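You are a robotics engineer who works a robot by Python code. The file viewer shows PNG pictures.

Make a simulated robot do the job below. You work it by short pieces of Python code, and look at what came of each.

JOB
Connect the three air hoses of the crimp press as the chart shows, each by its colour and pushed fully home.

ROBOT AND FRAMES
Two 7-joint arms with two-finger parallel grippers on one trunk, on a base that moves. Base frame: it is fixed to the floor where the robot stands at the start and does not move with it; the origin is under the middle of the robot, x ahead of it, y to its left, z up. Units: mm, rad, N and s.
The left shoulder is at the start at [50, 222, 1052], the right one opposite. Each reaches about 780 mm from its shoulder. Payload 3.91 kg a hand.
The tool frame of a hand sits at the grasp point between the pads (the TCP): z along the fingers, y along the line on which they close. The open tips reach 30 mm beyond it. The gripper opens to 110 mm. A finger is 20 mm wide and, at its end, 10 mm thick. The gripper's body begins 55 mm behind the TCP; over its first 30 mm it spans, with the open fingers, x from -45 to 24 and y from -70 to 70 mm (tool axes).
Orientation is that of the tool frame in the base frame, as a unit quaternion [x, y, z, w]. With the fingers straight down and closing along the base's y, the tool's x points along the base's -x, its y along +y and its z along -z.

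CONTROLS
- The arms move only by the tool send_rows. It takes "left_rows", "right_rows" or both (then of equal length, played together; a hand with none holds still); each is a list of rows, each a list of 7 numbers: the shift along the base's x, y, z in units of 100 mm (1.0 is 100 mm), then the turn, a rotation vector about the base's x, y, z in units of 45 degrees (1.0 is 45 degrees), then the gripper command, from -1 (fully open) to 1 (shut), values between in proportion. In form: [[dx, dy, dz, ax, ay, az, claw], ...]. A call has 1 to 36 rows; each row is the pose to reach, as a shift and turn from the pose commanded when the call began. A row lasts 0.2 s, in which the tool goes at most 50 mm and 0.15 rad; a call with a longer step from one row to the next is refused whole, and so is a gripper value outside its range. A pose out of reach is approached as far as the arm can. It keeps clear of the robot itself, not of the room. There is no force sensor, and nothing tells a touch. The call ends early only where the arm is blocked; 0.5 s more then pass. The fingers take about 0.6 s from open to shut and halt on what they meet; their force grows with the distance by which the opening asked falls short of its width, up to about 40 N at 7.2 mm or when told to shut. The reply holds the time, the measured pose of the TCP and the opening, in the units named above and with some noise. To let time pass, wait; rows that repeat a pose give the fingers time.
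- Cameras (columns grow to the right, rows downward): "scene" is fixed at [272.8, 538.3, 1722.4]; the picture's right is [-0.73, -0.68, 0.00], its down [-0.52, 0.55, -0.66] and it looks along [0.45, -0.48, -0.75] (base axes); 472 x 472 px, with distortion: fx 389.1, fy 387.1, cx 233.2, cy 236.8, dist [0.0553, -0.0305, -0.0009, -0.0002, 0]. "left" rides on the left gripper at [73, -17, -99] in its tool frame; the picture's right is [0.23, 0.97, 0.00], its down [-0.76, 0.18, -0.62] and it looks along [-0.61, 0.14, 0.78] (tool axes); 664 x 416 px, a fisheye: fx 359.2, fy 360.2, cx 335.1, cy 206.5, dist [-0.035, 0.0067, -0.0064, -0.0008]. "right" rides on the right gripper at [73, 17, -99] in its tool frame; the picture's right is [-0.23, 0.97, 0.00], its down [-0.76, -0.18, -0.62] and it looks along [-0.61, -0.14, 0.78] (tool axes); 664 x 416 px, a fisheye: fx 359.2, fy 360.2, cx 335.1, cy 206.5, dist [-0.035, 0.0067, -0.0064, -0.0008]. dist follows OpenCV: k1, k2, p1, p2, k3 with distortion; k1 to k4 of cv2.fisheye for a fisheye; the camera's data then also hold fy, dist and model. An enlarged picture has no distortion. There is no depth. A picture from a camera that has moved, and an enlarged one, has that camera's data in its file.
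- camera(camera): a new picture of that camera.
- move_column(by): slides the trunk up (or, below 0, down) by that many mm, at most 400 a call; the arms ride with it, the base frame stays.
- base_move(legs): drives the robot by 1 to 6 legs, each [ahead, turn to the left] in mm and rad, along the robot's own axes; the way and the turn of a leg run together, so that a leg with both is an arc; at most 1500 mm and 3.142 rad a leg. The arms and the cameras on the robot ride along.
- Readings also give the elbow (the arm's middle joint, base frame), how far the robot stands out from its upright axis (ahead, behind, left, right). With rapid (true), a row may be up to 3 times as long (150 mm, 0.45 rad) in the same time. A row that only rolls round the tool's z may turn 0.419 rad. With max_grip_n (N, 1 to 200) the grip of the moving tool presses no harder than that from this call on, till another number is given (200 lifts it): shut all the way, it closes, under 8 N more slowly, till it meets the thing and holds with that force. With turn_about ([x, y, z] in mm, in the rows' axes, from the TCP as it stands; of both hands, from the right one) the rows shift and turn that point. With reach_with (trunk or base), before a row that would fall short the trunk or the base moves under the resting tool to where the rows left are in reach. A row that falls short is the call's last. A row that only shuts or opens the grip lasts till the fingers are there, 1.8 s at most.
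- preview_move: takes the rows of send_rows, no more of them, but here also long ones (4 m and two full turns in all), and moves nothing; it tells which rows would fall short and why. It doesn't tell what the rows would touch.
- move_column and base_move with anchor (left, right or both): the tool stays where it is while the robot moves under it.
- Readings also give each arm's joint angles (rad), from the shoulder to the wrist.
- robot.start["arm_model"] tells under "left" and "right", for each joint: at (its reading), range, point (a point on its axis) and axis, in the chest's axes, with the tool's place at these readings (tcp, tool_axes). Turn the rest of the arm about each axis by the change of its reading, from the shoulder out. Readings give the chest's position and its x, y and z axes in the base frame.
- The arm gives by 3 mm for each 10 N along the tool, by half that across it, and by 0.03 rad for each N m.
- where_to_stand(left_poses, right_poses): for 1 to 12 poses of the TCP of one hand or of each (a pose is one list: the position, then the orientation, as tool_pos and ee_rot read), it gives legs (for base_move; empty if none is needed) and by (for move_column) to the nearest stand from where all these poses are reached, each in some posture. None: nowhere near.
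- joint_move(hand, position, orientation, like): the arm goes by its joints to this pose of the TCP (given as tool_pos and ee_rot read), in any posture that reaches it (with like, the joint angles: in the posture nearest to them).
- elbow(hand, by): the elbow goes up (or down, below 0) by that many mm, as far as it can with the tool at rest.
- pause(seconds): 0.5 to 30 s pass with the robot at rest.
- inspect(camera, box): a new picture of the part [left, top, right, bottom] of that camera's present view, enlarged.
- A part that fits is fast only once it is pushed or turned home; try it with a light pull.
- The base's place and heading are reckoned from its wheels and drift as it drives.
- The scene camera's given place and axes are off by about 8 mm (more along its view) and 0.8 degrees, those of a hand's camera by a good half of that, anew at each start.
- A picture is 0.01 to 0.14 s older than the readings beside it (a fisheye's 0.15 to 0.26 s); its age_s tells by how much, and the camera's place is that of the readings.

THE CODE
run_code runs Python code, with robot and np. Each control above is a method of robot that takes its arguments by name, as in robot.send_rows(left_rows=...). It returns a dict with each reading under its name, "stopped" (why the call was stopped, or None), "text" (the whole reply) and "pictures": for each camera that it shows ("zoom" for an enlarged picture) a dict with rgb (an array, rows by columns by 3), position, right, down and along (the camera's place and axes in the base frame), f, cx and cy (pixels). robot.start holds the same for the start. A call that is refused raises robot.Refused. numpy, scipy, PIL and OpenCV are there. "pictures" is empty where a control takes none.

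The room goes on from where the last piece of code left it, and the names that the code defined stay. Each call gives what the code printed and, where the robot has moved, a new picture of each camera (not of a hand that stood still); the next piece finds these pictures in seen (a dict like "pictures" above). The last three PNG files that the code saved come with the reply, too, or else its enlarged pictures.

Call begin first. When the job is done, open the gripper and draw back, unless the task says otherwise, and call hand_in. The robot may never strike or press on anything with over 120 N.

Request:
begin()

```text
The code runs in /workdir/runs/start0.
clock: 0.0
left_tool_pos: [352.4, 197.2, 1247.9]
left_ee_rot: [0.0, 1.0, 0.0, 0.0]
left_width: 109.9
left_joint angles: [2.786, 0.511, -2.11, 1.3, 2.512, -2.011, 0.712]
left_elbow: [153.8, 352.9, 1298.4]
right_tool_pos: [325.7, -107.5, 1284.8]
right_ee_rot: [0.0, 1.0, 0.0, 0.0]
right_width: 110.2
right_joint angles: [2.908, 0.209, -2.244, 1.122, -0.347, 2.011, -2.419]
right_elbow: [132.2, -271.1, 1336.0]
trunk travel left (down, up): [-294.0, 188.0]
robot x, y, heading: [-0.2, -0.4, -0.001]
stands out: [401.0, 293.0, 427.0, 344.0]
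chest position: [0.2, 0.4, 1052.5]
chest axes: [[1.0, 0.0, 0.0], [0.0, 1.0, 0.0], [0.0, 0.0, 1.0]]
at 0 s; pictures: scene, right, left
```

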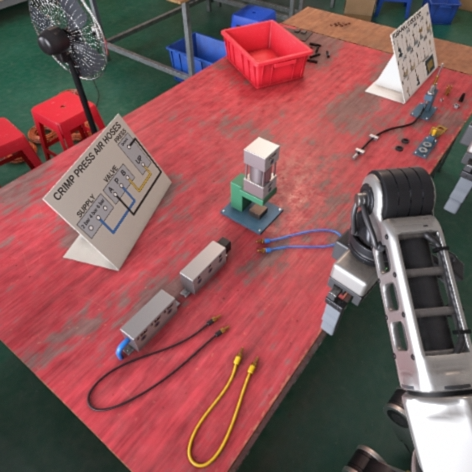

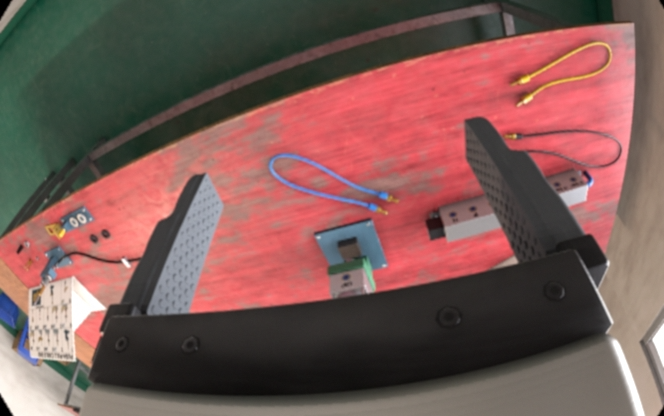

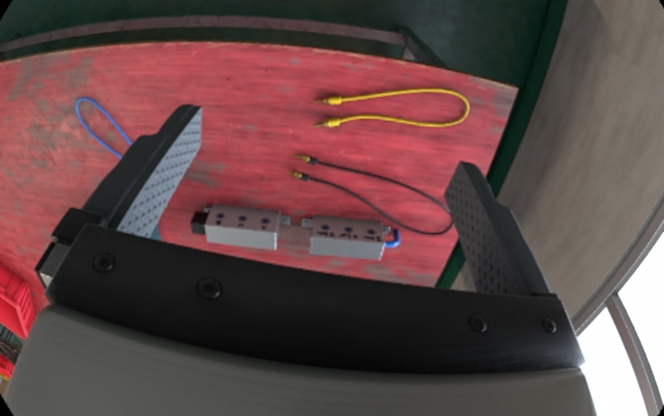

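```python
import numpy as np, cv2
from PIL import Image
print(robot.start.keys())
print(robot.start['arm_model'])
for k,v in robot.start['pictures'].items():
    print(k,{a:b for a,b in v.items() if a!='rgb'})
r=robot.inspect(camera='scene',box=[35,105,185,275]); Image.fromarray(r['pictures']['zoom']['rgb']).save('a.png')
print({a:b for a,b in r['pictures']['zoom'].items() if a!='rgb'}, r['pictures']['zoom']['rgb'].shape)
r=robot.inspect(camera='scene',box=[100,230,250,380]); Image.fromarray(r['pictures']['zoom']['rgb']).save('b.png')
r=robot.inspect(camera='scene',box=[205,125,345,265]); Image.fromarray(r['pictures']['zoom']['rgb']).save('c.png')
```

```text
dict_keys(['stopped', 'text', 'clock', 'left_tool_pos', 'left_ee_rot', 'left_width', 'left_joint angles', 'left_elbow', 'right_tool_pos', 'right_ee_rot', 'right_width', 'right_joint angles', 'right_elbow', 'trunk travel left (down, up)', 'robot x, y, heading', 'stands out', 'chest position', 'chest axes', 'pictures', 'arm_model'])
{'left': {'at': [2.78624, 0.51086, -2.10993, 1.3001, 2.51083, -2.0101, 0.71175], 'range': [[-1.15192, 2.96706], [-0.40143, 2.56563], [-2.56563, 2.56563], [0.03491, 2.51327], [-2.86234, 2.86234], [-2.00713, 2.00713], [-3.00197, 3.00197]], 'point': [[50.0, 157.8, 0.0], [50.0, 222.2, 0.0], [77.1, 265.9, 73.0], [152.9, 352.8, 247.7], [218.5, 311.7, 301.5], [352.8, 196.1, 384.9], [352.8, 196.1, 329.9]], 'axis': [[0.0, -1.0, 0.0], [-0.9375, 0.0, 0.3479], [-0.3035, -0.4889, -0.8179], [0.7172, 0.4479, -0.5339], [-0.6856, 0.5906, -0.4255], [-0.6528, -0.7576, 0.0003], [0.0, 0.0004, 1.0]], 'slides': [False, False, False, False, False, False, False], 'tcp': [352.8, 196.0, 194.9], 'tool_axes': [[-1.0, -0.0005, 0.0], [-0.0005, 1.0, -0.0004], [0.0, -0.0004, -1.0]]}, 'right': {'at': [2.90807, 0.21031, -2.24362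, 1.1219, -0.34697, 2.00992, -2.41833], 'range': [[-1.15192, 2.96706], [-0.40143, 2.56563], [-2.56563, 2.56563], [0.03491, 2.51327], [-2.86234, 2.86234], [-2.00713, 2.00713], [-3.00197, 3.00197]], 'point': [[50.0, -157.8, 0.0], [50.0, -222.2, 0.0], [70.2, -240.9, 84.9], [130.3, -269.1, 283.4], [191.3, -224.3, 339.7], [324.2, -107.1, 423.1], [324.2, -107.1, 368.1]], 'axis': [[0.0, -1.0, 0.0], [0.9728, 0.0, -0.2315], [0.2264, -0.2088, 0.9514], [-0.7307, 0.6095, 0.3076], [0.6785, 0.5985, 0.426], [-0.6615, 0.75, 0.0], [0.0007, 0.0006, -1.0]], 'slides': [False, False, False, False, False, False, False], 'tcp': [324.3, -107.0, 233.1], 'tool_axes': [[-1.0, 0.0005, -0.0007], [0.0005, 1.0, 0.0006], [0.0007, 0.0006, -1.0]]}}
scene {'position': array([ 272.8,  538.3, 1722.4]), 'right': array([-0.7294, -0.6841,  0.    ]), 'down': array([-0.5164,  0.5505, -0.656 ]), 'along': array([ 0.4488, -0.4785, -0.7548]), 'f': 389.1, 'cx': 233.2, 'cy': 236.8, 'fy': 387.1, 'dist': array([ 0.0553, -0.0305, -0.0009, -0.0002,  0.    ]), 'model': 'radial', 'age_s': 0.035}
right {'position': array([ 251.2,  -89.8, 1383. ]), 'right': array([ 2.271e-01,  9.738e-01, -5.000e-04]), 'down': array([ 0.7622, -0.1775,  0.6226]), 'along': array([ 0.6062, -0.1417, -0.7825]), 'f': 359.2, 'cx': 335.1, 'cy': 206.5, 'fy': 360.2, 'dist': array([-0.035 ,  0.0067, -0.0064, -0.0008]), 'model': 'fisheye', 'age_s': 0.231}
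left {'position': array([ 279.3,  178.8, 1344.7]), 'right': array([-2.260e-01,  9.741e-01, -2.000e-04]), 'down': array([0.7613, 0.1767, 0.6239]), 'along': array([ 0.6078,  0.1408, -0.7816]), 'f': 359.2, 'cx': 335.1, 'cy': 206.5, 'fy': 360.2, 'dist': array([-0.035 ,  0.0067, -0.0064, -0.0008]), 'model': 'fisheye', 'age_s': 0.232}
{'position': array([ 272.8,  538.3, 1722.4]), 'right': array([-0.7294, -0.6841,  0.    ]), 'down': array([-0.5164,  0.5505, -0.656 ]), 'along': array([ 0.4488, -0.4785, -0.7548]), 'f': 1081.2, 'cx': 574.3, 'cy': 365.4, 'age_s': 0.035} (472, 472, 3)
at 0 s; pictures: a.png, b.png, c.png
```

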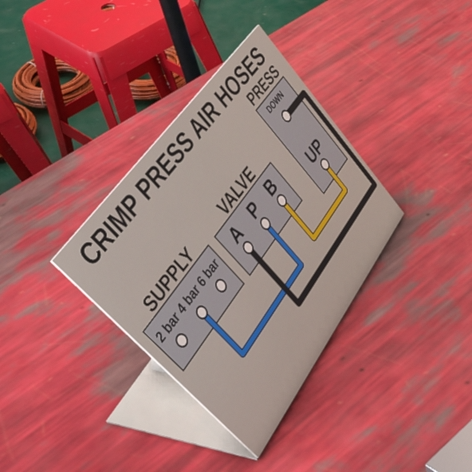

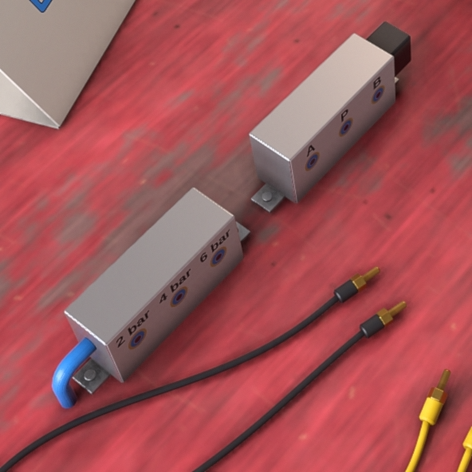

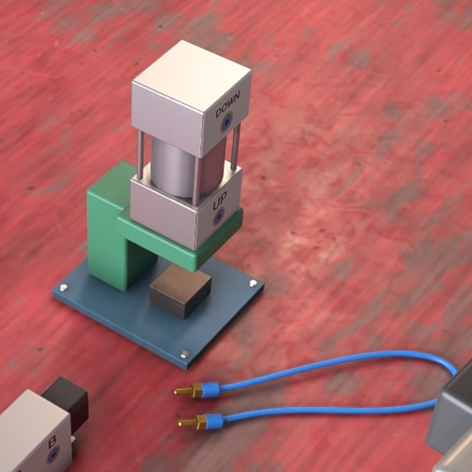

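```python
from scipy.spatial.transform import Rotation as Rot
from scipy.optimize import least_squares
def ray(p,u,v):
    m=p.get('model')
    if m=='fisheye':
        K=np.array([[p['f'],0,p['cx']],[0,p['fy'],p['cy']],[0,0,1.]])
        xy=cv2.fisheye.undistortPoints(np.array([[[u,v]]],float),K,np.array(p['dist'],float))[0,0]
    elif m=='radial':
        K=np.array([[p['f'],0,p['cx']],[0,p['fy'],p['cy']],[0,0,1.]])
        xy=cv2.undistortPoints(np.array([[[u,v]]],float),K,np.array(p['dist'],float))[0,0]
    else:
        xy=np.array([(u-p['cx'])/p['f'],(v-p['cy'])/p.get('fy',p['f'])])
    d=xy[0]*np.array(p['right'])+xy[1]*np.array(p['down'])+np.array(p['along'])
    return np.array(p['position'],float),d/np.linalg.norm(d)
def proj(p,X):
    X=np.atleast_2d(np.array(X,float))-np.array(p['position'])
    C=np.stack([X@np.array(p['right']),X@np.array(p['down']),X@np.array(p['along'])],1)
    m=p.get('model')
    K=np.array([[p['f'],0,p['cx']],[0,p.get('fy',p['f']),p['cy']],[0,0,1.]])
    if m=='fisheye':
        return cv2.fisheye.projectPoints(C[:,None,:],np.zeros(3),np.zeros(3),K,np.array(p['dist'],float))[0][:,0]
    if m=='radial':
        return cv2.projectPoints(C,np.zeros(3),np.zeros(3),K,np.array(p['dist'],float))[0][:,0]
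    return cv2.projectPoints(C,np.zeros(3),np.zeros(3),K,np.zeros(5))[0][:,0]
def tri(rays):
    A=np.zeros((3,3));b=np.zeros(3)
    for o,d in rays:
        M=np.eye(3)-np.outer(d,d);A+=M;b+=M@o
    X=np.linalg.solve(A,b)
    return X,[float(np.linalg.norm(np.cross(X-o,d))) for o,d in rays]
def onz(r,z):
    o,d=r;return o+d*(z-o[2])/d[2]
def zoom(cam,box,name=None):
    p=robot.inspect(camera=cam,box=[int(b) for b in box])['pictures']['zoom']
    if name: Image.fromarray(p['rgb']).save(name)
    return p
np.set_printoptions(precision=2,suppress=True)
S=robot.start['pictures']
zoom('scene',[70,130,165,245],'a.png')
zl=zoom('left',[180,130,420,280],'b.png')
zr=zoom('right',[260,140,500,300],'c.png')
print(zl['rgb'].shape)
for n,a,b,c in [('yel1',(243,351),(317,125),(519,105)),('yel2',(258,360),(317,101),(513,83)),('blk1',(219,316),(292,172),None),('blk2',(229,327),(295,156),(506,137)),('blue1',(257,242),None,(388,213))]:
    rs=[ray(S['scene'],*a)]+([ray(S['left'],*b)] if b else [])+([ray(S['right'],*c)] if c else [])
    print(n,*tri(rs))
```

```text
(664, 664, 3)
yel1 [549.4  208.01 783.89] [0.6760429934453636, 1.5771207570012369, 1.816770449142971]
yel2 [506.75 198.35 777.27] [1.2636430249114972, 1.8111088172990826, 1.064494551442185]
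blk1 [659.72 180.46 782.  ] [4.757939087795332, 4.757939087795306]
blk2 [622.63 181.72 777.81] [0.796370958464078, 1.2062191962193172, 0.42631791622464543]
blue1 [759.26 -90.44 785.21] [1.0652301321162578, 1.0652301321163316]
at 0 s; pictures: a.png, b.png, c.png
```

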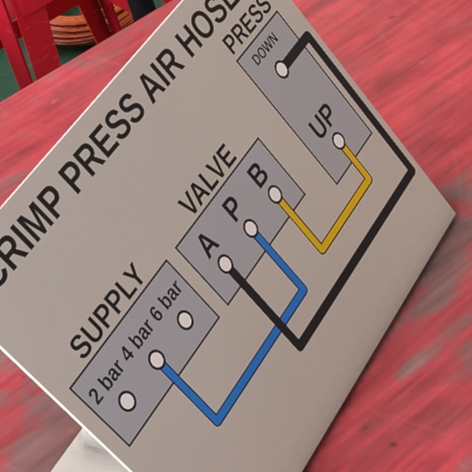

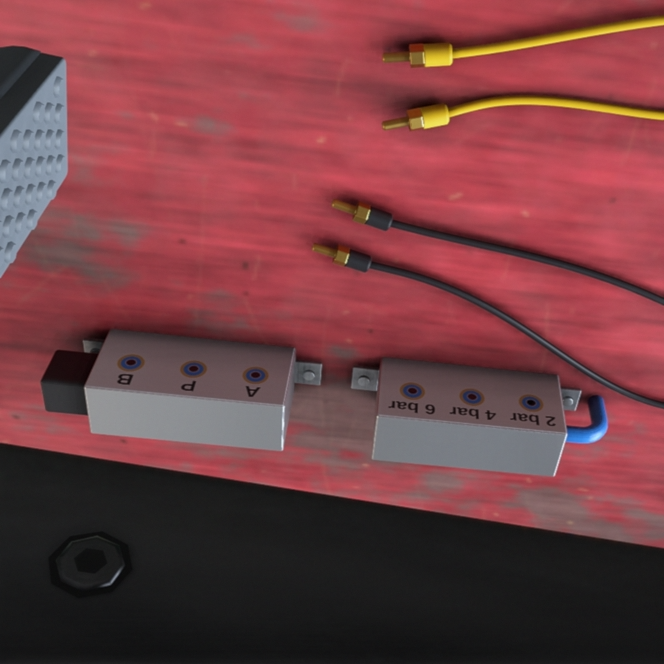

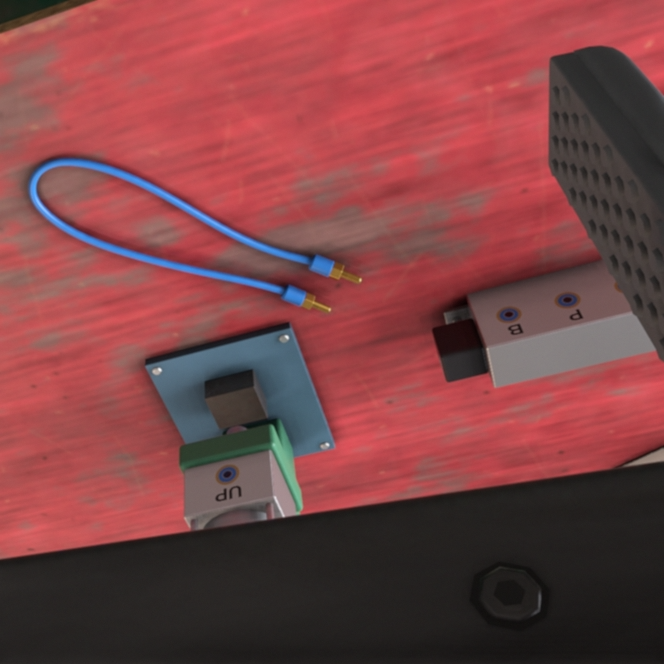

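```python
zs1=zoom('scene',[100,230,250,380]); zs2=zoom('scene',[205,125,345,265])
P0={}
for n,rs in dict(
 b2=[(zs1,137,340),(zl,530,402)],b4=[(zs1,178,297),(zl,471,397)],b6=[(zs1,218,256),(zl,412,391)],
 A=[(zs1,312,160),(zl,256,375)],P=[(zs1,345,127),(zl,193,369),(zr,567,300)],B=[(zs1,377,94),(zl,131,362),(zr,509,315)],
 UP=[(zs2,218,217),(zr,227,474)],
 bl1tip=[(zs2,175,391),(zr,331,310)],bl2tip=[(zs2,179,424),(zr,361,281)],
 bl1b=[(zs2,219,389),(zr,285,292)],bl2b=[(zs2,222,421),(zr,312,263)],
 k1tip=[(zs1,379,269),(zl,313,248)],k2tip=[(zs1,404,303),(zl,333,204)],
 k1b=[(zs1,338,295),(zl,370,264)],k2b=[(zs1,363,329),(zl,390,222)],
 y1tip=[(zs1,447,370),(zl,384,126)],y1b=[(zs1,427,422),(zl,448,114)],
 vtl=[(zs1,289,160),(zl,291,403)],vtr=[(zs1,394,56),(zl,85,387),(zr,487,347)],
 stl=[(zs1,107,346),(zl,566,427)],str=[(zs1,234,215),(zl,376,416)],
 pb=[(zs2,188,369),(zr,290,323)],
 ).items():
    X,e=tri([ray(*r) for r in rs]);P0[n]=X;print(n,X,np.round(e,1))
o,d=ray(zs2,227,121); print('DOWN',o+d*(P0['UP'][0]-o[0])/d[0], o+d*(P0['UP'][1]-o[1])/d[1])
for uv in [(0,340),(130,471),(235,471),(323,335)]:
    print(uv,onz(ray(S['scene'],*uv),775))
for uv in [(198,466),(93,405),(330,233),(118,270),(63,257),(171,183)]:
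    print(uv,onz(ray(S['scene'],*uv),778))
```

```text
b2 [748.59 362.38 805.35] [1.6 1.6]
b4 [753.95 315.28 805.73] [1.9 1.9]
b6 [757.96 268.12 806.89] [2.6 2.6]
A [770.64 146.53 806.22] [3.6 3.6]
P [777.35  98.55 803.02] [3.1 2.8 0.4]
B [782.03  51.49 803.3 ] [3.6 3.6 0.3]
UP [ 807.38 -196.28  906.82] [1.5 1.5]
bl1tip [761.83 -92.41 784.46] [2.1 2.1]
bl2tip [732.46 -63.49 787.72] [1.1 1.1]
bl1b [ 737.17 -127.48  778.47] [1.2 1.2]
bl2b [ 711.21 -100.18  778.12] [0.3 0.3]
k1tip [660.52 173.31 781.02] [2.4 2.4]
k2tip [622.48 181.56 779.3 ] [2.8 2.8]
k1b [667.43 215.62 779.93] [4. 4.]
k2b [629.66 223.05 778.93] [4.3 4.3]
y1tip [551.7  204.75 789.13] [3.2 3.2]
y1b [536.84 244.69 781.43] [2.4 2.4]
vtl [765.7  175.64 838.39] [5.6 5.6]
vtr [784.18  25.95 835.15] [3.7 3.3 0.5]
stl [746.42 387.54 831.69] [3.2 3.2]
str [762.47 241.95 836.56] [2.3 2.3]
pb [ 777.04 -129.58  773.68] [1.6 1.6]
DOWN [ 807.38 -195.71 1019.11] [ 807.8  -196.28 1018.57]
(0, 340) [1032.1   608.67  775.  ]
(130, 471) [547.06 561.11 775.  ]
(235, 471) [386.35 411.6  775.  ]
(323, 335) [428.26  27.13 775.  ]
(198, 466) [448.97 458.53 778.  ]
(93, 405) [716.23 539.02 778.  ]
(330, 233) [ 617.21 -286.34  778.  ]
(118, 270) [994.42 270.5  778.  ]
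(63, 257) [1156.41  354.46  778.  ]
(171, 183) [1178.41  -95.74  778.  ]
at 0 s; pictures: 008_zoom.png, 009_zoom.png
```

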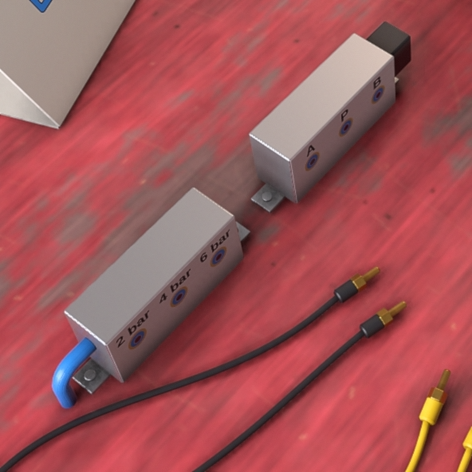

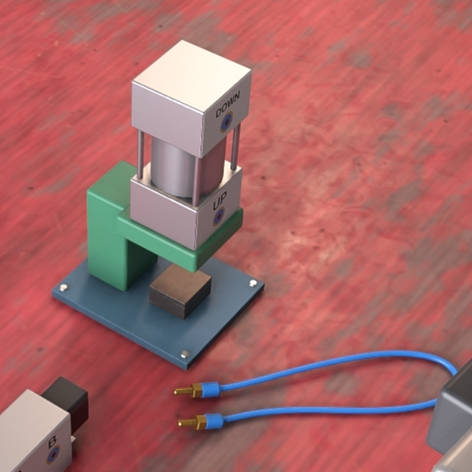

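```python
r=robot.camera(camera='left'); print(r['text'])
L=[]
for i in range(6):
    r=robot.pause(seconds=0.5); L.append(list(r['left_tool_pos'])+list(r['right_tool_pos']))
    print(r['left_tool_pos'],r['left_ee_rot'],r['left_joint angles'],r['left_width'])
print(np.std(L,0))
print(r['text'])
def Rt(yaw,tilt,roll=0):
    # yaw: heading of the plug (tool -x), tilt: fingers lean forward; roll about the plug axis
    R0=Rot.from_quat([0,1,0,0])
    return Rot.from_euler('z',yaw,degrees=True)*Rot.from_euler('x',roll,degrees=True)*Rot.from_euler('y',-tilt,degrees=True)*R0
print(Rt(0,30).as_matrix())
def pose(p,R): return list(map(float,p))+list(map(float,R.as_quat()))
LP=[pose([730,312,830],Rt(6,30)),pose([745,143,830],Rt(6,30)),pose([755,48,830],Rt(6,30)),pose([665,215,803],Rt(-99,30)),pose([535,245,803],Rt(-70,30))]
RP=[pose([750,95,830],Rt(6,30)),pose([780,-198,932],Rt(6,30)),pose([780,-198,1044],Rt(6,30)),pose([737,-127,803],Rt(55,30))]
print(robot.where_to_stand(left_poses=LP,right_poses=RP)['text'])
pts=[onz(ray(zr,*uv),777) for uv in [(285,292),(220,277),(150,260),(90,240),(45,213),(33,188),(45,167),(75,162),(130,178),(190,210),(250,243),(312,263)]]
print(np.array(pts),np.linalg.norm(np.diff(pts,axis=0),axis=1).sum())
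```

```text
taken
[352.4, 197.2, 1247.9] [0.0, 1.0, 0.0, 0.0] [2.786, 0.511, -2.11, 1.3, 2.512, -2.011, 0.712] 109.9
[352.4, 197.2, 1247.9] [0.0, 1.0, 0.0, 0.0] [2.786, 0.511, -2.11, 1.3, 2.512, -2.011, 0.712] 109.9
[352.4, 197.2, 1247.9] [0.0, 1.0, 0.0, 0.0] [2.786, 0.511, -2.11, 1.3, 2.512, -2.011, 0.712] 109.9
[352.4, 197.2, 1247.9] [0.0, 1.0, 0.0, 0.0] [2.786, 0.511, -2.11, 1.3, 2.512, -2.011, 0.712] 109.9
[352.4, 197.2, 1247.9] [0.0, 1.0, 0.0, 0.0] [2.786, 0.511, -2.11, 1.3, 2.512, -2.011, 0.712] 109.9
[352.4, 197.2, 1247.9] [0.0, 1.0, 0.0, 0.0] [2.786, 0.511, -2.11, 1.3, 2.512, -2.011, 0.712] 109.9
[0. 0. 0. 0. 0. 0.]
clock: 3.1
left_tool_pos: [352.4, 197.2, 1247.9]
left_ee_rot: [0.0, 1.0, 0.0, 0.0]
left_width: 109.9
left_joint angles: [2.786, 0.511, -2.11, 1.3, 2.512, -2.011, 0.712]
left_elbow: [153.8, 352.9, 1298.4]
right_tool_pos: [325.7, -107.5, 1284.8]
right_ee_rot: [0.0, 1.0, 0.0, 0.0]
right_width: 110.2
right_joint angles: [2.908, 0.209, -2.244, 1.122, -0.347, 2.011, -2.419]
right_elbow: [132.2, -271.1, 1336.0]
trunk travel left (down, up): [-294.0, 188.0]
robot x, y, heading: [-0.2, -0.4, -0.001]
stands out: [401.0, 293.0, 427.0, 344.0]
chest position: [0.2, 0.4, 1052.5]
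chest axes: [[1.0, 0.0, 0.0], [0.0, 1.0, 0.0], [0.0, 0.0, 1.0]]
[[-0.87  0.    0.5 ]
 [ 0.    1.    0.  ]
 [-0.5   0.   -0.87]]
legs: [[0.0, 0.464], [167.7, 0.0], [0.0, -0.464]]
by: 0.0
[[ 736.96 -127.13  777.  ]
 [ 708.66 -177.65  777.  ]
 [ 678.13 -230.39  777.  ]
 [ 647.47 -272.77  777.  ]
 [ 614.17 -299.84  777.  ]
 [ 589.88 -301.29  777.  ]
 [ 574.06 -285.94  777.  ]
 [ 575.08 -262.14  777.  ]
 [ 598.32 -225.03  777.  ]
 [ 637.61 -186.62  777.  ]
 [ 679.98 -146.34  777.  ]
 [ 711.65 -100.08  777.  ]] 497.526369107687
at 3 s; pictures: scene
```

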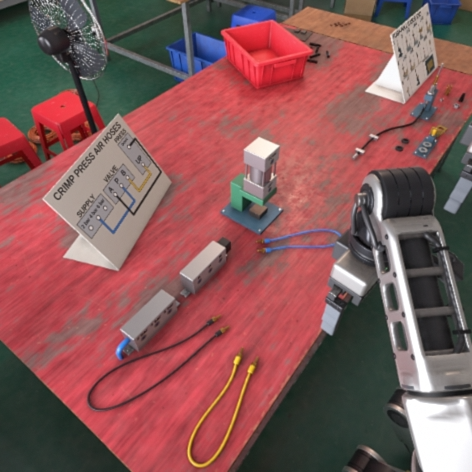

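```python
from scipy.spatial.transform import Slerp
ST=dict(r)
CMD={h:[np.array(ST[h+'_tool_pos'],float),Rot.from_quat(ST[h+'_ee_rot']),-1.0] for h in('left','right')}
def meas(h): return np.array(ST[h+'_tool_pos'],float),Rot.from_quat(ST[h+'_ee_rot'])
def resync(h): CMD[h][0],CMD[h][1]=meas(h)
def upd(r):
    for k,v in r.items():
        if k not in('pictures',): ST[k]=v
def gw(w): return float(np.clip(1-2*w/110.,-1,1))
def path(h,wps,step=35,rstep=0.12):
    p0,R0,g0=CMD[h]; out=[]
    for wp in wps:
        p1=np.array(wp[0],float) if wp[0] is not None else p0; R1=wp[1] if wp[1] is not None else R0; g=wp[2] if len(wp)>2 and wp[2] is not None else g0
        rv=(R1*R0.inv()).as_rotvec()
        n=max(1,int(np.ceil(max(np.linalg.norm(p1-p0)/step,np.linalg.norm(rv)/rstep))))
        for i in range(1,n+1):
            t=i/n; out.append((p0+(p1-p0)*t,Rot.from_rotvec(rv*t)*R0,g))
        p0,R0,g0=p1,R1,g
    return out
def torows(h,pts):
    p0,R0,_=CMD[h]
    return [list(map(float,(p-p0)/100))+list(map(float,(R*R0.inv()).as_rotvec()/(np.pi/4)))+[float(g)] for p,R,g in pts]
def go(h,wps,step=35,rstep=0.12,verbose=True,**kw):
    pts=path(h,wps,step,rstep)
    while pts:
        ch,pts=pts[:36],pts[36:]
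        r=robot.send_rows(**{h+'_rows':torows(h,ch)},**kw); upd(r)
        CMD[h]=[ch[-1][0].copy(),ch[-1][1],ch[-1][2]]
        p,R=meas(h)
        if r['stopped']:
            print('STOPPED',r['stopped']); print(r['text']); resync(h); return r
    if verbose: print(h,'at',p,'err',p-CMD[h][0],'rot err deg',np.degrees((R*CMD[h][1].inv()).as_rotvec()),'w',ST[h+'_width'],'elbow',ST[h+'_elbow'],'q',ST[h+'_joint angles'],'chest z',ST['chest position'][2])
    return r
def prev(h,wps):
    p0,R0,g0=CMD[h]
    pts=[(np.array(w[0],float),w[1],g0) for w in wps]
    print(robot.preview_move(**{h+'_rows':torows(h,pts)})['text'])
prev('right',[([330,-150,1080],Rt(0,0)),([330,-150,1050],Rt(0,-35))])
```

```text
every row is in reach
at 3 s; pictures: scene
```

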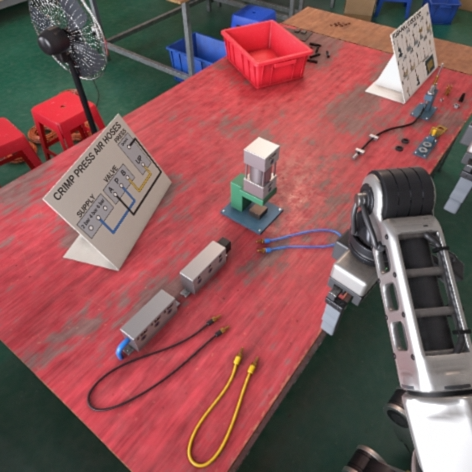

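```python
r=go('right',[([350,-150,1080],Rt(0,0)),([350,-150,1050],Rt(0,-30))])
print(r['text'])
```

```text
right at [ 349.7 -149.3 1050.8] err [-0.3  0.7  0.8] rot err deg [ 0.11  0.13 -0.03] w 110.2 elbow [245.2, -357.3, 1227.7] q [2.347, 0.534, -2.117, 1.62, -0.517, 1.815, -2.243] chest z 1052.2
clock: 5.9
left_tool_pos: [352.3, 197.2, 1248.0]
left_ee_rot: [0.0, 1.0, 0.0, 0.0]
left_width: 109.9
left_joint angles: [2.786, 0.51, -2.11, 1.299, 2.512, -2.011, 0.71]
left_elbow: [153.8, 352.9, 1298.4]
right_tool_pos: [349.7, -149.3, 1050.8]
right_ee_rot: [0.0, 0.966, 0.001, -0.26]
right_width: 110.2
right_joint angles: [2.347, 0.534, -2.117, 1.62, -0.517, 1.815, -2.243]
right_elbow: [245.2, -357.3, 1227.7]
right joints allow a turn about the tool's z of: [5.585, -1.047]
trunk travel left (down, up): [-294.0, 188.0]
robot x, y, heading: [-0.2, -0.4, -0.001]
stands out: [503.0, 293.0, 427.0, 432.0]
chest position: [0.1, 0.4, 1052.2]
chest axes: [[1.0, 0.0, 0.0001], [0.0, 1.0, 0.0], [-0.0001, 0.0, 1.0]]
at 6 s; pictures: scene, right
```

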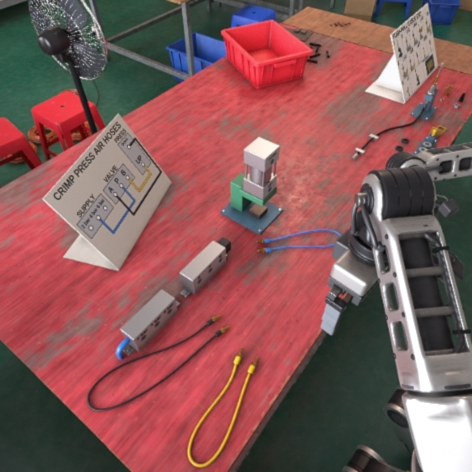

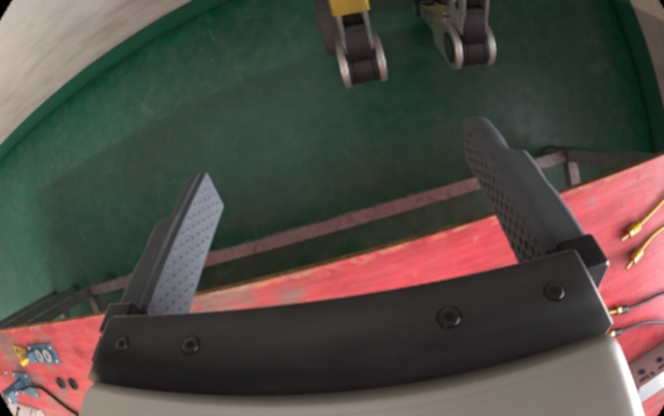

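```python
p=seen['right']
for uv in [(365,86),(470,68),(350,215),(350,255),(573,152)]:
    rr=ray(p,*uv); print(uv,[onz(rr,z) for z in(0,200,450,773)])
print(onz(ray(S['right'],400,32),200),onz(ray(S['right'],400,32),0), onz(ray(S['right'],400,64),773))
zoom('right',[280,0,520,160],'a.png'); zoom('scene',[330,350,472,472],'b.png')
for uv in [(362,450),(395,405)]:
    rr=ray(S['scene'],*uv); print(uv,[onz(rr,z) for z in(0,200,450,773)])
```

```text
(365, 86) [array([ 121.24, -124.61,    0.  ]), array([ 157.85, -126.21,  200.  ]), array([ 203.63, -128.22,  450.  ]), array([ 262.77, -130.8 ,  773.  ])]
(470, 68) [array([116.58, 239.05,   0.  ]), array([154.  , 175.39, 200.  ]), array([200.76,  95.8 , 450.  ]), array([261.18,  -7.02, 773.  ])]
(350, 215) [array([ 529.77, -256.47,    0.  ]), array([ 496.67, -235.57,  200.  ]), array([ 455.29, -209.44,  450.  ]), array([ 401.82, -175.69,  773.  ])]
(350, 255) [array([ 665.49, -282.62,    0.  ]), array([ 609.23, -257.26,  200.  ]), array([ 538.89, -225.55,  450.  ]), array([ 448.02, -184.59,  773.  ])]
(573, 152) [array([454.25, 588.7 ,   0.  ]), array([434.03, 465.36, 200.  ]), array([408.76, 311.19, 450.  ]), array([376.12, 112.  , 773.  ])]
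[506.41  68.49 200.  ] [549.56  95.25   0.  ] [440.92 -18.05 773.  ]
(362, 450) [array([165.87, -86.45,  -0.  ]), array([178.29, -13.91, 200.  ]), array([193.81,  76.77, 450.  ]), array([213.86, 193.93, 773.  ])]
(395, 405) [array([ 154.02, -331.27,    0.  ]), array([ 167.81, -230.3 ,  200.  ]), array([ 185.05, -104.09,  450.  ]), array([207.33,  58.98, 773.  ])]
at 6 s; pictures: a.png, b.png
```

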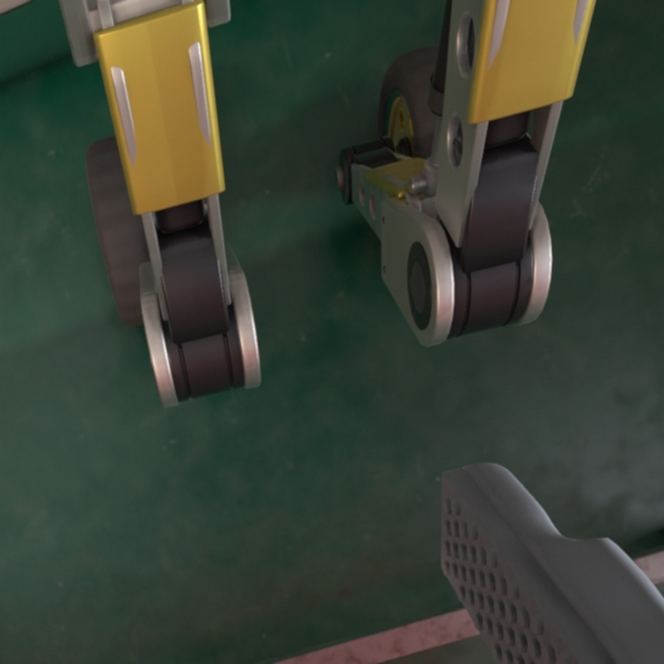

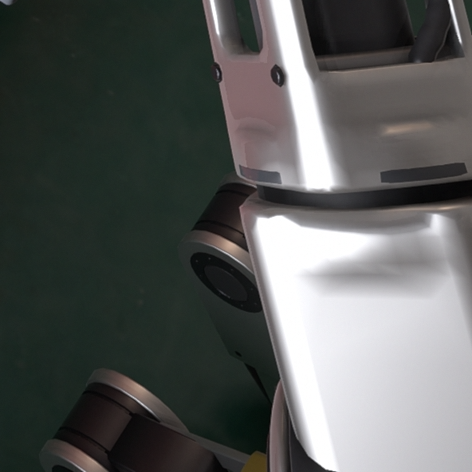

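```python
r=go('right',[([350,-150,1100],Rt(0,0))])
r=robot.base_move(legs=[[0,0.25],[170,0],[0,-0.25]]); upd(r); print(r['text'])
resync('left');resync('right')
```

```text
right at [ 348.4 -149.3 1099.8] err [-1.6  0.7 -0.2] rot err deg [ 0.11 -0.11 -0.11] w 110.2 elbow [185.0, -385.2, 1263.6] q [2.611, 0.639, -2.037, 1.831, -0.754, 1.614, -2.131] chest z 1052.3
clock: 10.8
left_tool_pos: [521.6, 239.9, 1246.3]
left_ee_rot: [0.0, 1.0, 0.0, 0.0]
left_width: 109.9
left_joint angles: [2.784, 0.51, -2.107, 1.299, 2.51, -2.012, 0.712]
left_elbow: [321.9, 397.0, 1300.8]
right_tool_pos: [517.6, -106.8, 1101.2]
right_ee_rot: [0.0, 1.0, 0.002, 0.0]
right_width: 110.2
right_joint angles: [2.625, 0.635, -2.058, 1.831, -0.744, 1.606, -2.143]
right_elbow: [351.1, -340.3, 1264.3]
trunk travel left (down, up): [-294.0, 189.0]
robot x, y, heading: [169.9, 46.4, -0.002]
stands out: [401.0, 293.0, 427.0, 455.0]
chest position: [168.4, 44.7, 1052.0]
chest axes: [[1.0, -0.0008, 0.0], [0.0008, 1.0, 0.0001], [0.0, -0.0001, 1.0]]
at 11 s; pictures: scene, right, left
```

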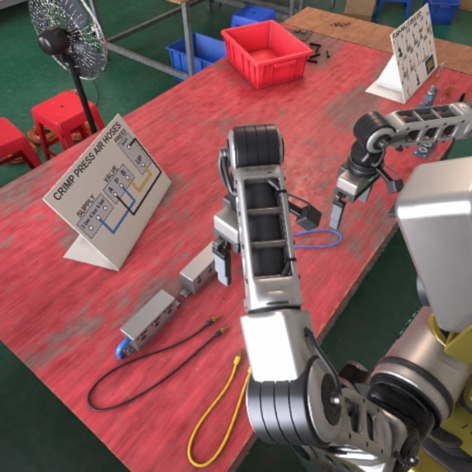

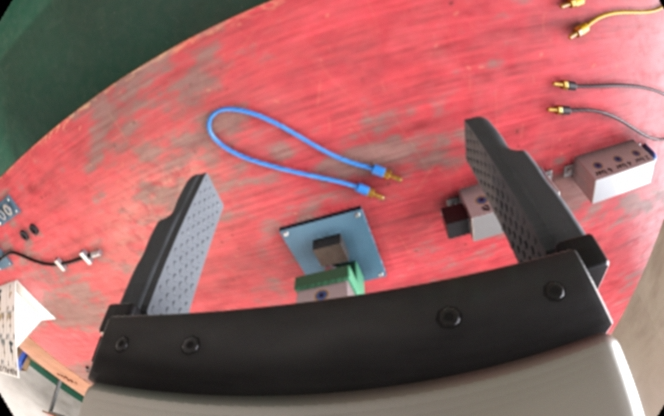

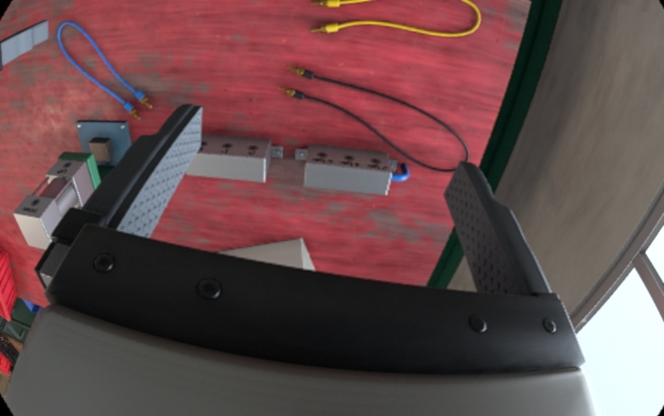

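```python
prev('left',[([540,320,1050],Rt(0,10)),([600,300,920],Rt(6,25))])
prev('right',[([540,-60,1050],Rt(0,10)),([620,20,920],Rt(6,25))])
r=go('left',[([540,320,1050],Rt(0,10)),([600,300,920],Rt(6,25))])
r=go('right',[([540,-60,1050],Rt(0,10)),([620,20,920],Rt(6,25))])
pr=robot.camera(camera='right')['pictures']['right']; pl=robot.camera(camera='left')['pictures']['left']
u,v=proj(pr,P0['P'])[0]; zoom('right',[u-55,v-55,u+55,v+55],'a.png')
u,v=proj(pl,P0['b4'])[0]; zoom('left',[u-55,v-55,u+55,v+55],'b.png')
```

```text
every row is in reach
every row is in reach
left at [599.3 298.4 920.4] err [-0.7 -1.6  0.4] rot err deg [-0.02  0.13 -0.13] w 109.9 elbow [349.7, 519.9, 1140.9] q [2.246, 1.063, -2.197, 2.189, 1.401, -1.206, 1.22] chest z 1052.0
right at [617.7  20.2 918.4] err [-2.3  0.2 -1.6] rot err deg [ 0.03  0.27 -0.36] w 110.2 elbow [445.2, -212.1, 1245.6] q [2.321, 0.166, -2.258, 1.895, -1.421, 0.845, -1.67] chest z 1052.3
at 16 s; pictures: scene, right, left, a.png, b.png
```

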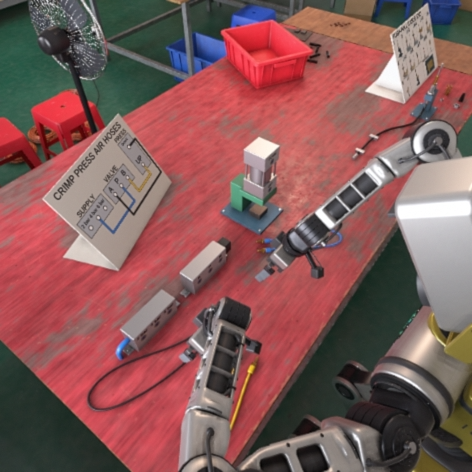

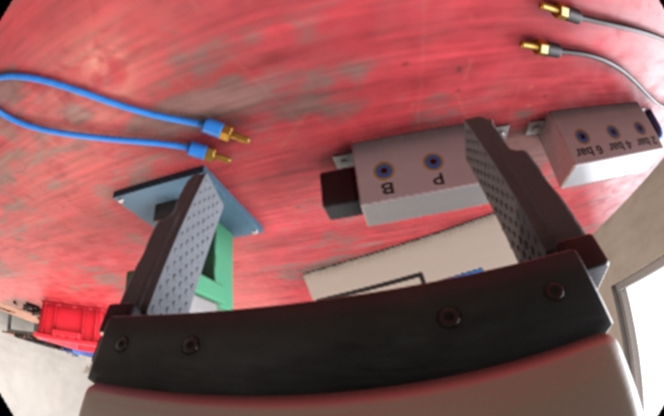

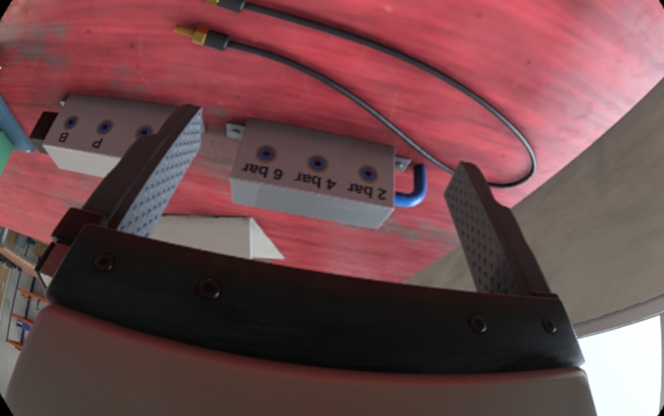

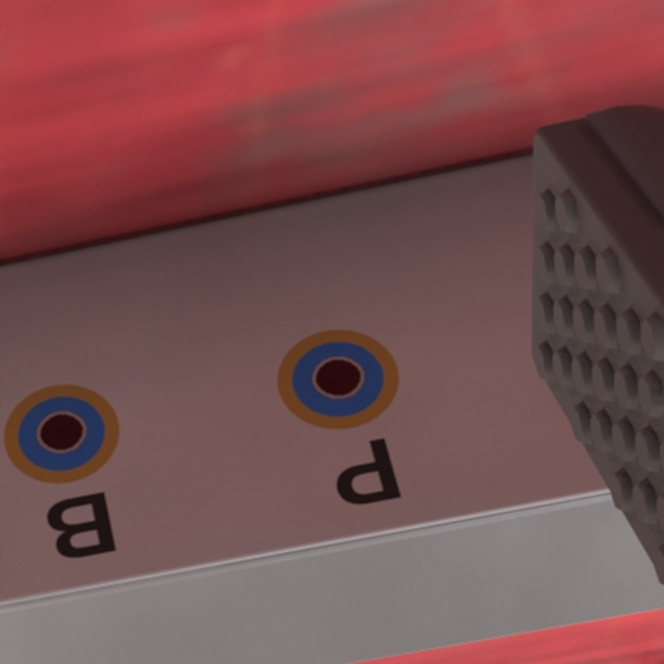

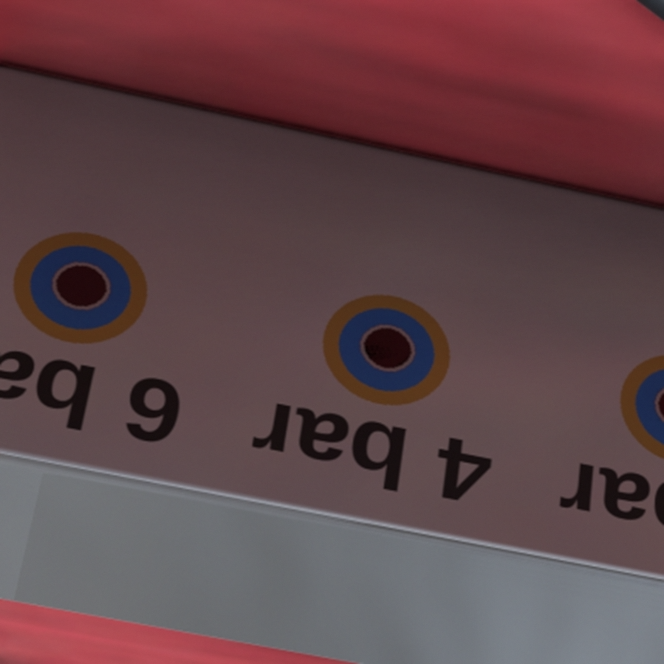

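```python
PORT={k:P0[k].copy() for k in('b2','b4','b6','A','P','B','UP')}; PORT['DOWN']=np.array([807.4,-196,1019.])
def find_ring(z,guess,rad):
    im=z['rgb'].astype(np.float32); im=cv2.GaussianBlur(im,(0,0),1.0)
    s=(im[...,2]-im[...,0])/(im.sum(2)+10)
    m=(s>0.07).astype(np.uint8)
    cs,hier=cv2.findContours(m,cv2.RETR_CCOMP,cv2.CHAIN_APPROX_NONE)
    best=None
    for i,c in enumerate(cs):
        if len(c)<40 or hier[0][i][3]!=-1 or hier[0][i][2]==-1: continue
        (cx,cy),(a,b),ang=cv2.fitEllipse(c)
        if not(0.7*rad<max(a,b)/2<1.35*rad): continue
        q=c[:,0,:]-[cx,cy]; t=np.radians(ang); x=q@[np.cos(t),np.sin(t)]; y=q@[-np.sin(t),np.cos(t)]
        res=(np.sqrt((2*x/a)**2+(2*y/b)**2)-1)*min(a,b)/2
        if np.abs(res).max()>2.5: continue
        d=np.hypot(cx-guess[0],cy-guess[1])
        if d<2.2*rad and(best is None or d<best[0]): best=(d,cx,cy,a,b)
    return best
OBS=[]
def camC(p): return np.stack([p['right'],p['down'],p['along']],1).astype(float)
def survey(h,names=None,keep=True):
    p=robot.camera(camera=h)['pictures'][h]; got=[]
    for n,X in PORT.items():
        if names and n not in names: continue
        dv=X-p['position']; dist=np.linalg.norm(dv)
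        if dv@p['along']/dist<0.6 or dist>520: continue
        u,v=proj(p,X)[0]
        if not(25<u<640 and 25<v<300): continue
        hw=max(40,int(360*28/dist))
        box=[max(0,u-hw),max(0,v-hw),min(664,u+hw),min(416,v+hw)]
        z=zoom(h,box); g=proj(z,X)[0]; dz=(X-z['position'])@z['along']
        b=find_ring(z,g,7.3*z['f']/dz)
        if b:
            o,d=ray(z,b[1],b[2]); got.append((n,round(max(b[3:])*dz/z['f'],1)))
            if keep: OBS.append(dict(h=h,n=n,view=len(VIEWS),o=o,C=camC(p),dc=camC(p).T@d))
    if keep: VIEWS.append(dict(h=h,pose=meas(h),cmd=(CMD[h][0].copy(),CMD[h][1]),q=ST[h+'_joint angles']))
    print(h,got)
VIEWS=[]
survey('left');survey('right')
z=zoom('right',[300,100,410,210]); print({a:b for a,b in z.items() if a!='rgb'}); print({a:b for a,b in robot.camera(camera='right')['pictures']['right'].items() if a!='rgb'})
for pos,yaw,tilt in [([660,300,880],6,30),([660,330,880],-35,25),([670,250,880],45,25),([690,300,930],6,0),([640,290,880],6,50)]:
    r=go('left',[(pos,Rt(yaw,tilt))]); robot.pause(seconds=0.5); survey('left')
```

```text
left [('b2', np.float64(14.1)), ('b4', np.float64(14.3)), ('b6', np.float64(14.5)), ('P', np.float64(16.9)), ('B', np.float64(17.6))]
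right [('b4', np.float64(17.5)), ('b6', np.float64(16.7)), ('P', np.float64(14.8)), ('B', np.float64(14.4))]
{'position': array([508.4,  25.5, 977.3]), 'right': array([0.11, 0.99, 0.1 ]), 'down': array([ 0.45, -0.14,  0.88]), 'along': array([ 0.89, -0.05, -0.46]), 'f': 2070.0, 'cx': 209.8, 'cy': 643.5, 'age_s': 0.24}
{'position': array([508.4,  25.5, 977.3]), 'right': array([0.11, 0.99, 0.1 ]), 'down': array([ 0.45, -0.14,  0.88]), 'along': array([ 0.89, -0.05, -0.46]), 'f': 359.2, 'cx': 335.1, 'cy': 206.5, 'fy': 360.2, 'dist': array([-0.04,  0.01, -0.01, -0.  ]), 'model': 'fisheye', 'age_s': 0.24}
left at [660.9 300.2 880.6] err [0.9 0.2 0.6] rot err deg [-0.17  0.28 -0.11] w 109.9 elbow [388.4, 500.2, 1124.2] q [2.039, 0.969, -2.166, 2.009, 1.215, -1.063, 1.248] chest z 1052.3
left [('b2', np.float64(14.0)), ('b4', np.float64(14.1)), ('b6', np.float64(14.4)), ('A', np.float64(15.9)), ('P', np.float64(17.1))]
left at [661.9 330.1 880.5] err [1.9 0.1 0.5] rot err deg [-0.21 -0.15 -0.33] w 109.9 elbow [353.6, 524.9, 1099.4] q [1.99, 1.129, -2.093, 1.819, 1.7, -0.958, 0.019] chest z 1052.3
left [('b2', np.float64(15.5)), ('b4', np.float64(14.8)), ('b6', np.float64(14.5)), ('A', np.float64(14.6)), ('P', np.float64(14.9)), ('B', np.float64(14.9))]
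left at [671.  247.9 880.8] err [ 1.  -2.1  0.8] rot err deg [ 0.26 -0.02  0.08] w 109.9 elbow [460.1, 418.2, 1147.7] q [1.984, 0.586, -2.114, 1.768, 1.435, -1.36, 1.944] chest z 1051.9
left [('b2', np.float64(14.1)), ('b4', np.float64(14.2)), ('b6', np.float64(14.6))]
left at [688.9 298.9 930.2] err [-1.1 -1.1  0.2] rot err deg [-0.01  0.11 -0.04] w 109.9 elbow [440.8, 447.0, 1133.6] q [1.95, 0.714, -1.948, 1.381, 1.874, -1.51, 0.709] chest z 1052.2
left [('b2', np.float64(14.1)), ('b4', np.float64(14.2)), ('b6', np.float64(14.4)), ('A', np.float64(16.6)), ('P', np.float64(18.4))]
left at [640.1 290.9 881.2] err [0.1 0.9 1.2] rot err deg [-0.2   0.14  0.11] w 109.9 elbow [368.6, 519.2, 1091.4] q [1.908, 1.073, -2.14, 2.281, 0.588, -1.152, 1.634] chest z 1050.7
left [('b2', np.float64(14.3)), ('b4', np.float64(14.4)), ('b6', np.float64(14.6)), ('A', np.float64(15.3)), ('P', np.float64(16.0))]
at 27 s; pictures: scene, left, 090_zoom.png, 091_zoom.png, 092_zoom.png
```

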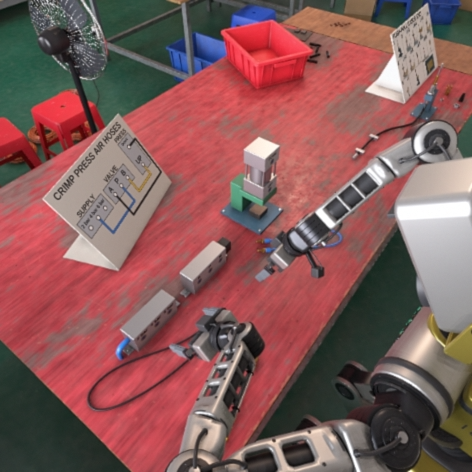

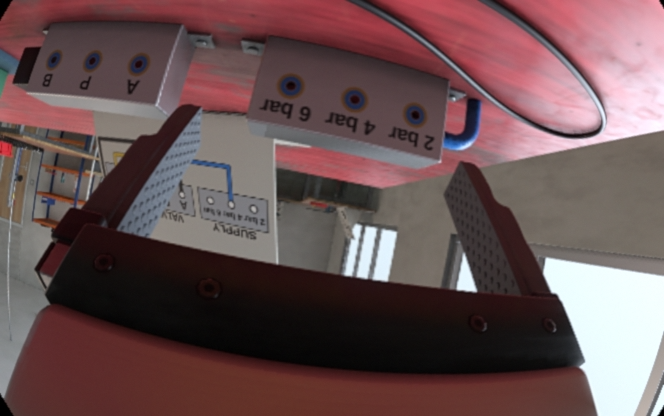

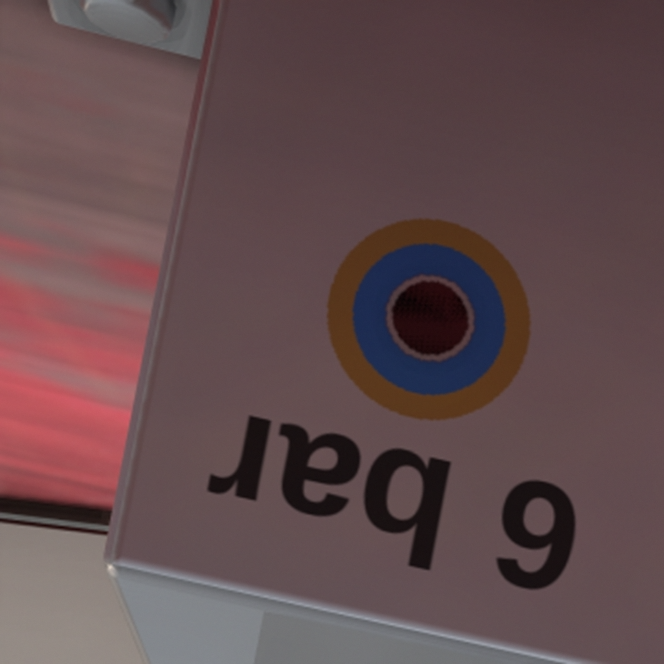

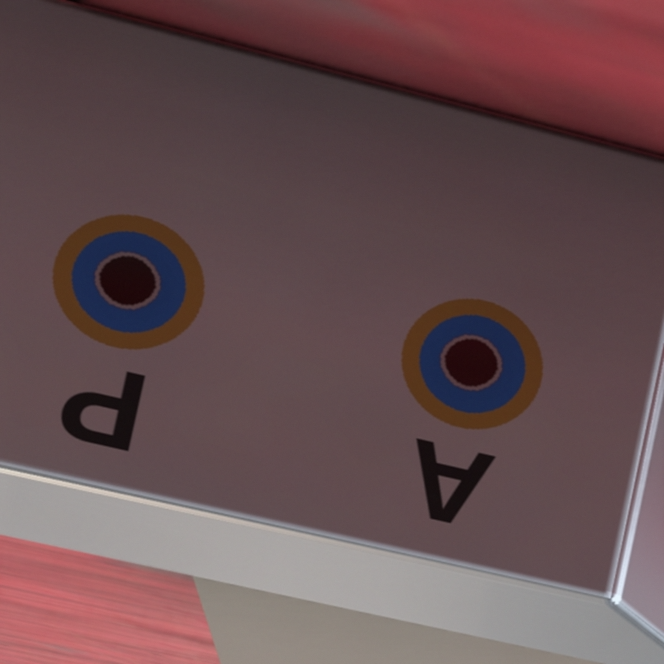

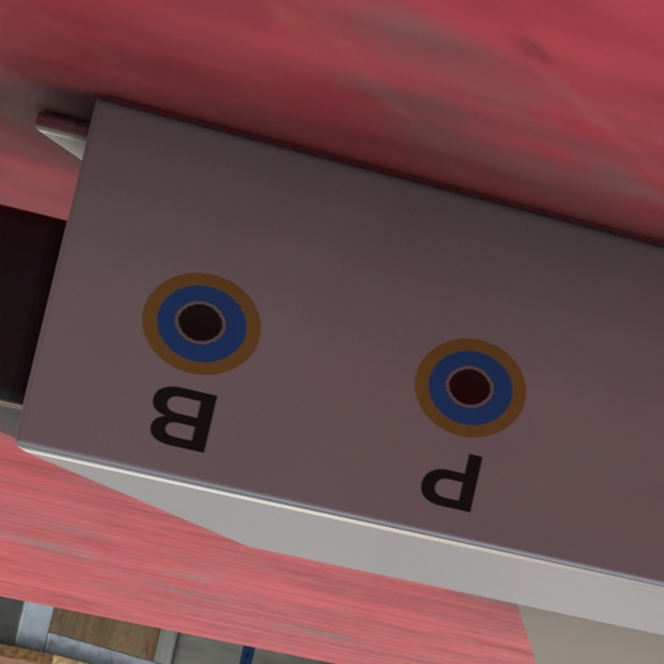

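```python
r=go('left',[([600,380,980],Rt(6,25))]); robot.pause(seconds=0.5); survey('left')
for pos,yaw,tilt in [([690,80,880],6,30),([690,60,880],50,25),([700,110,890],-30,20),([710,90,930],6,0),([660,70,880],6,50),([680,-100,960],-25,30),([700,-205,960],6,35),([690,-260,1000],40,35),([700,-205,1070],6,30),([700,-150,1070],-25,30)]:
    r=go('right',[(pos,Rt(yaw,tilt))]); robot.pause(seconds=0.5); survey('right')
```

```text
left at [600.9 379.6 981.5] err [ 0.9 -0.4  1.5] rot err deg [-0.17 -0.35 -0.4 ] w 109.9 elbow [296.5, 550.6, 1107.0] q [2.286, 1.307, -2.009, 2.065, 1.522, -1.414, 0.841] chest z 1051.1
left [('b2', np.float64(14.3)), ('b4', np.float64(14.7)), ('b6', np.float64(15.1)), ('A', np.float64(16.4)), ('P', np.float64(17.4))]
right at [689.5  80.7 879.3] err [-0.5  0.7 -0.7] rot err deg [-0.08  0.17  0.03] w 110.2 elbow [485.5, -154.2, 1187.1] q [2.082, -0.026, -2.243, 1.522, -1.539, 0.846, -1.693] chest z 1051.5
right [('b4', np.float64(17.3)), ('b6', np.float64(16.3)), ('A', np.float64(14.4)), ('P', np.float64(14.4)), ('B', np.float64(14.2))]
right at [688.8  60.8 878.5] err [-1.2  0.8 -1.5] rot err deg [-0.1  -0.14 -0.11] w 110.2 elbow [497.4, -235.1, 1139.9] q [1.913, 0.255, -2.051, 1.506, -1.332, 0.805, -2.838] chest z 1051.5
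right [('b4', np.float64(14.3)), ('b6', np.float64(14.2)), ('A', np.float64(13.9)), ('P', np.float64(14.3)), ('B', np.float64(14.9))]
right at [698.9 110.5 889.3] err [-1.1  0.5 -0.7] rot err deg [-0.12  0.35 -0.18] w 110.2 elbow [486.6, -89.3, 1140.6] q [1.923, -0.246, -2.121, 0.997, -1.271, 1.297, -1.473] chest z 1051.3
right [('A', np.float64(15.6)), ('P', np.float64(15.0)), ('B', np.float64(14.5))]
right at [710.2  91.2 927.6] err [ 0.2  1.2 -2.4] rot err deg [0.33 0.25 0.07] w 110.2 elbow [500.5, -107.1, 1118.2] q [1.833, -0.173, -1.901, 0.702, -1.114, 1.534, -2.424] chest z 1051.3
right [('b4', np.float64(18.6)), ('b6', np.float64(17.1)), ('A', np.float64(14.4)), ('P', np.float64(14.3)), ('B', np.float64(14.3))]
right at [659.8  70.6 878.8] err [-0.2  0.6 -1.2] rot err deg [0.21 0.12 0.05] w 110.2 elbow [486.5, -166.5, 1184.4] q [2.073, 0.016, -2.236, 1.869, -2.232, 1.033, -1.052] chest z 1051.3
right [('b4', np.float64(15.8)), ('b6', np.float64(15.5)), ('A', np.float64(14.6)), ('P', np.float64(14.6)), ('B', np.float64(14.4)), ('UP', np.float64(14.1))]
right at [677.7 -98.4 957.6] err [-2.3  1.6 -2.4] rot err deg [ 0.39  0.1  -0.03] w 110.2 elbow [439.0, -286.3, 1221.1] q [2.264, 0.422, -2.217, 1.787, -1.543, 1.187, -1.452] chest z 1052.9
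right [('UP', np.float64(14.4))]
right at [ 699.7 -204.7  959.5] err [-0.3  0.3 -0.5] rot err deg [ 0.03 -0.09  0.02] w 110.2 elbow [376.8, -408.6, 1157.3] q [2.21, 0.929, -2.175, 1.871, -1.702, 0.962, -2.264] chest z 1051.3
right [('B', np.float64(16.6)), ('UP', np.float64(14.3))]
right at [ 692.7 -240.8  984.8] err [  2.7  19.2 -15.2] rot err deg [  0.17   0.02 -12.03] w 110.2 elbow [349.9, -439.3, 1122.8] q [2.135, 1.112, -1.998, 1.759, -1.395, 1.004, -3.007] chest z 1051.7
right [('A', np.float64(13.9)), ('P', np.float64(14.2)), ('B', np.float64(14.2)), ('UP', np.float64(14.3))]
right at [ 702.4 -183.  1055.2] err [  2.4  22.  -14.8] rot err deg [ -0.95  -0.13 -12.19] w 110.2 elbow [397.9, -367.5, 1195.5] q [2.278, 0.75, -1.991, 1.66, -1.503, 1.321, -2.18] chest z 1051.6
right [('UP', np.float64(14.8)), ('DOWN', np.float64(14.3))]
right at [ 703.2 -129.7 1054.6] err [  3.2  20.3 -15.4] rot err deg [ -0.73   0.44 -12.06] w 110.2 elbow [435.9, -286.8, 1222.2] q [2.262, 0.435, -2.018, 1.501, -1.473, 1.531, -1.569] chest z 1051.7
right [('UP', np.float64(15.3)), ('DOWN', np.float64(14.4))]
at 51 s; pictures: scene, right, left, 163_zoom.png, 167_zoom.png, 168_zoom.png
```

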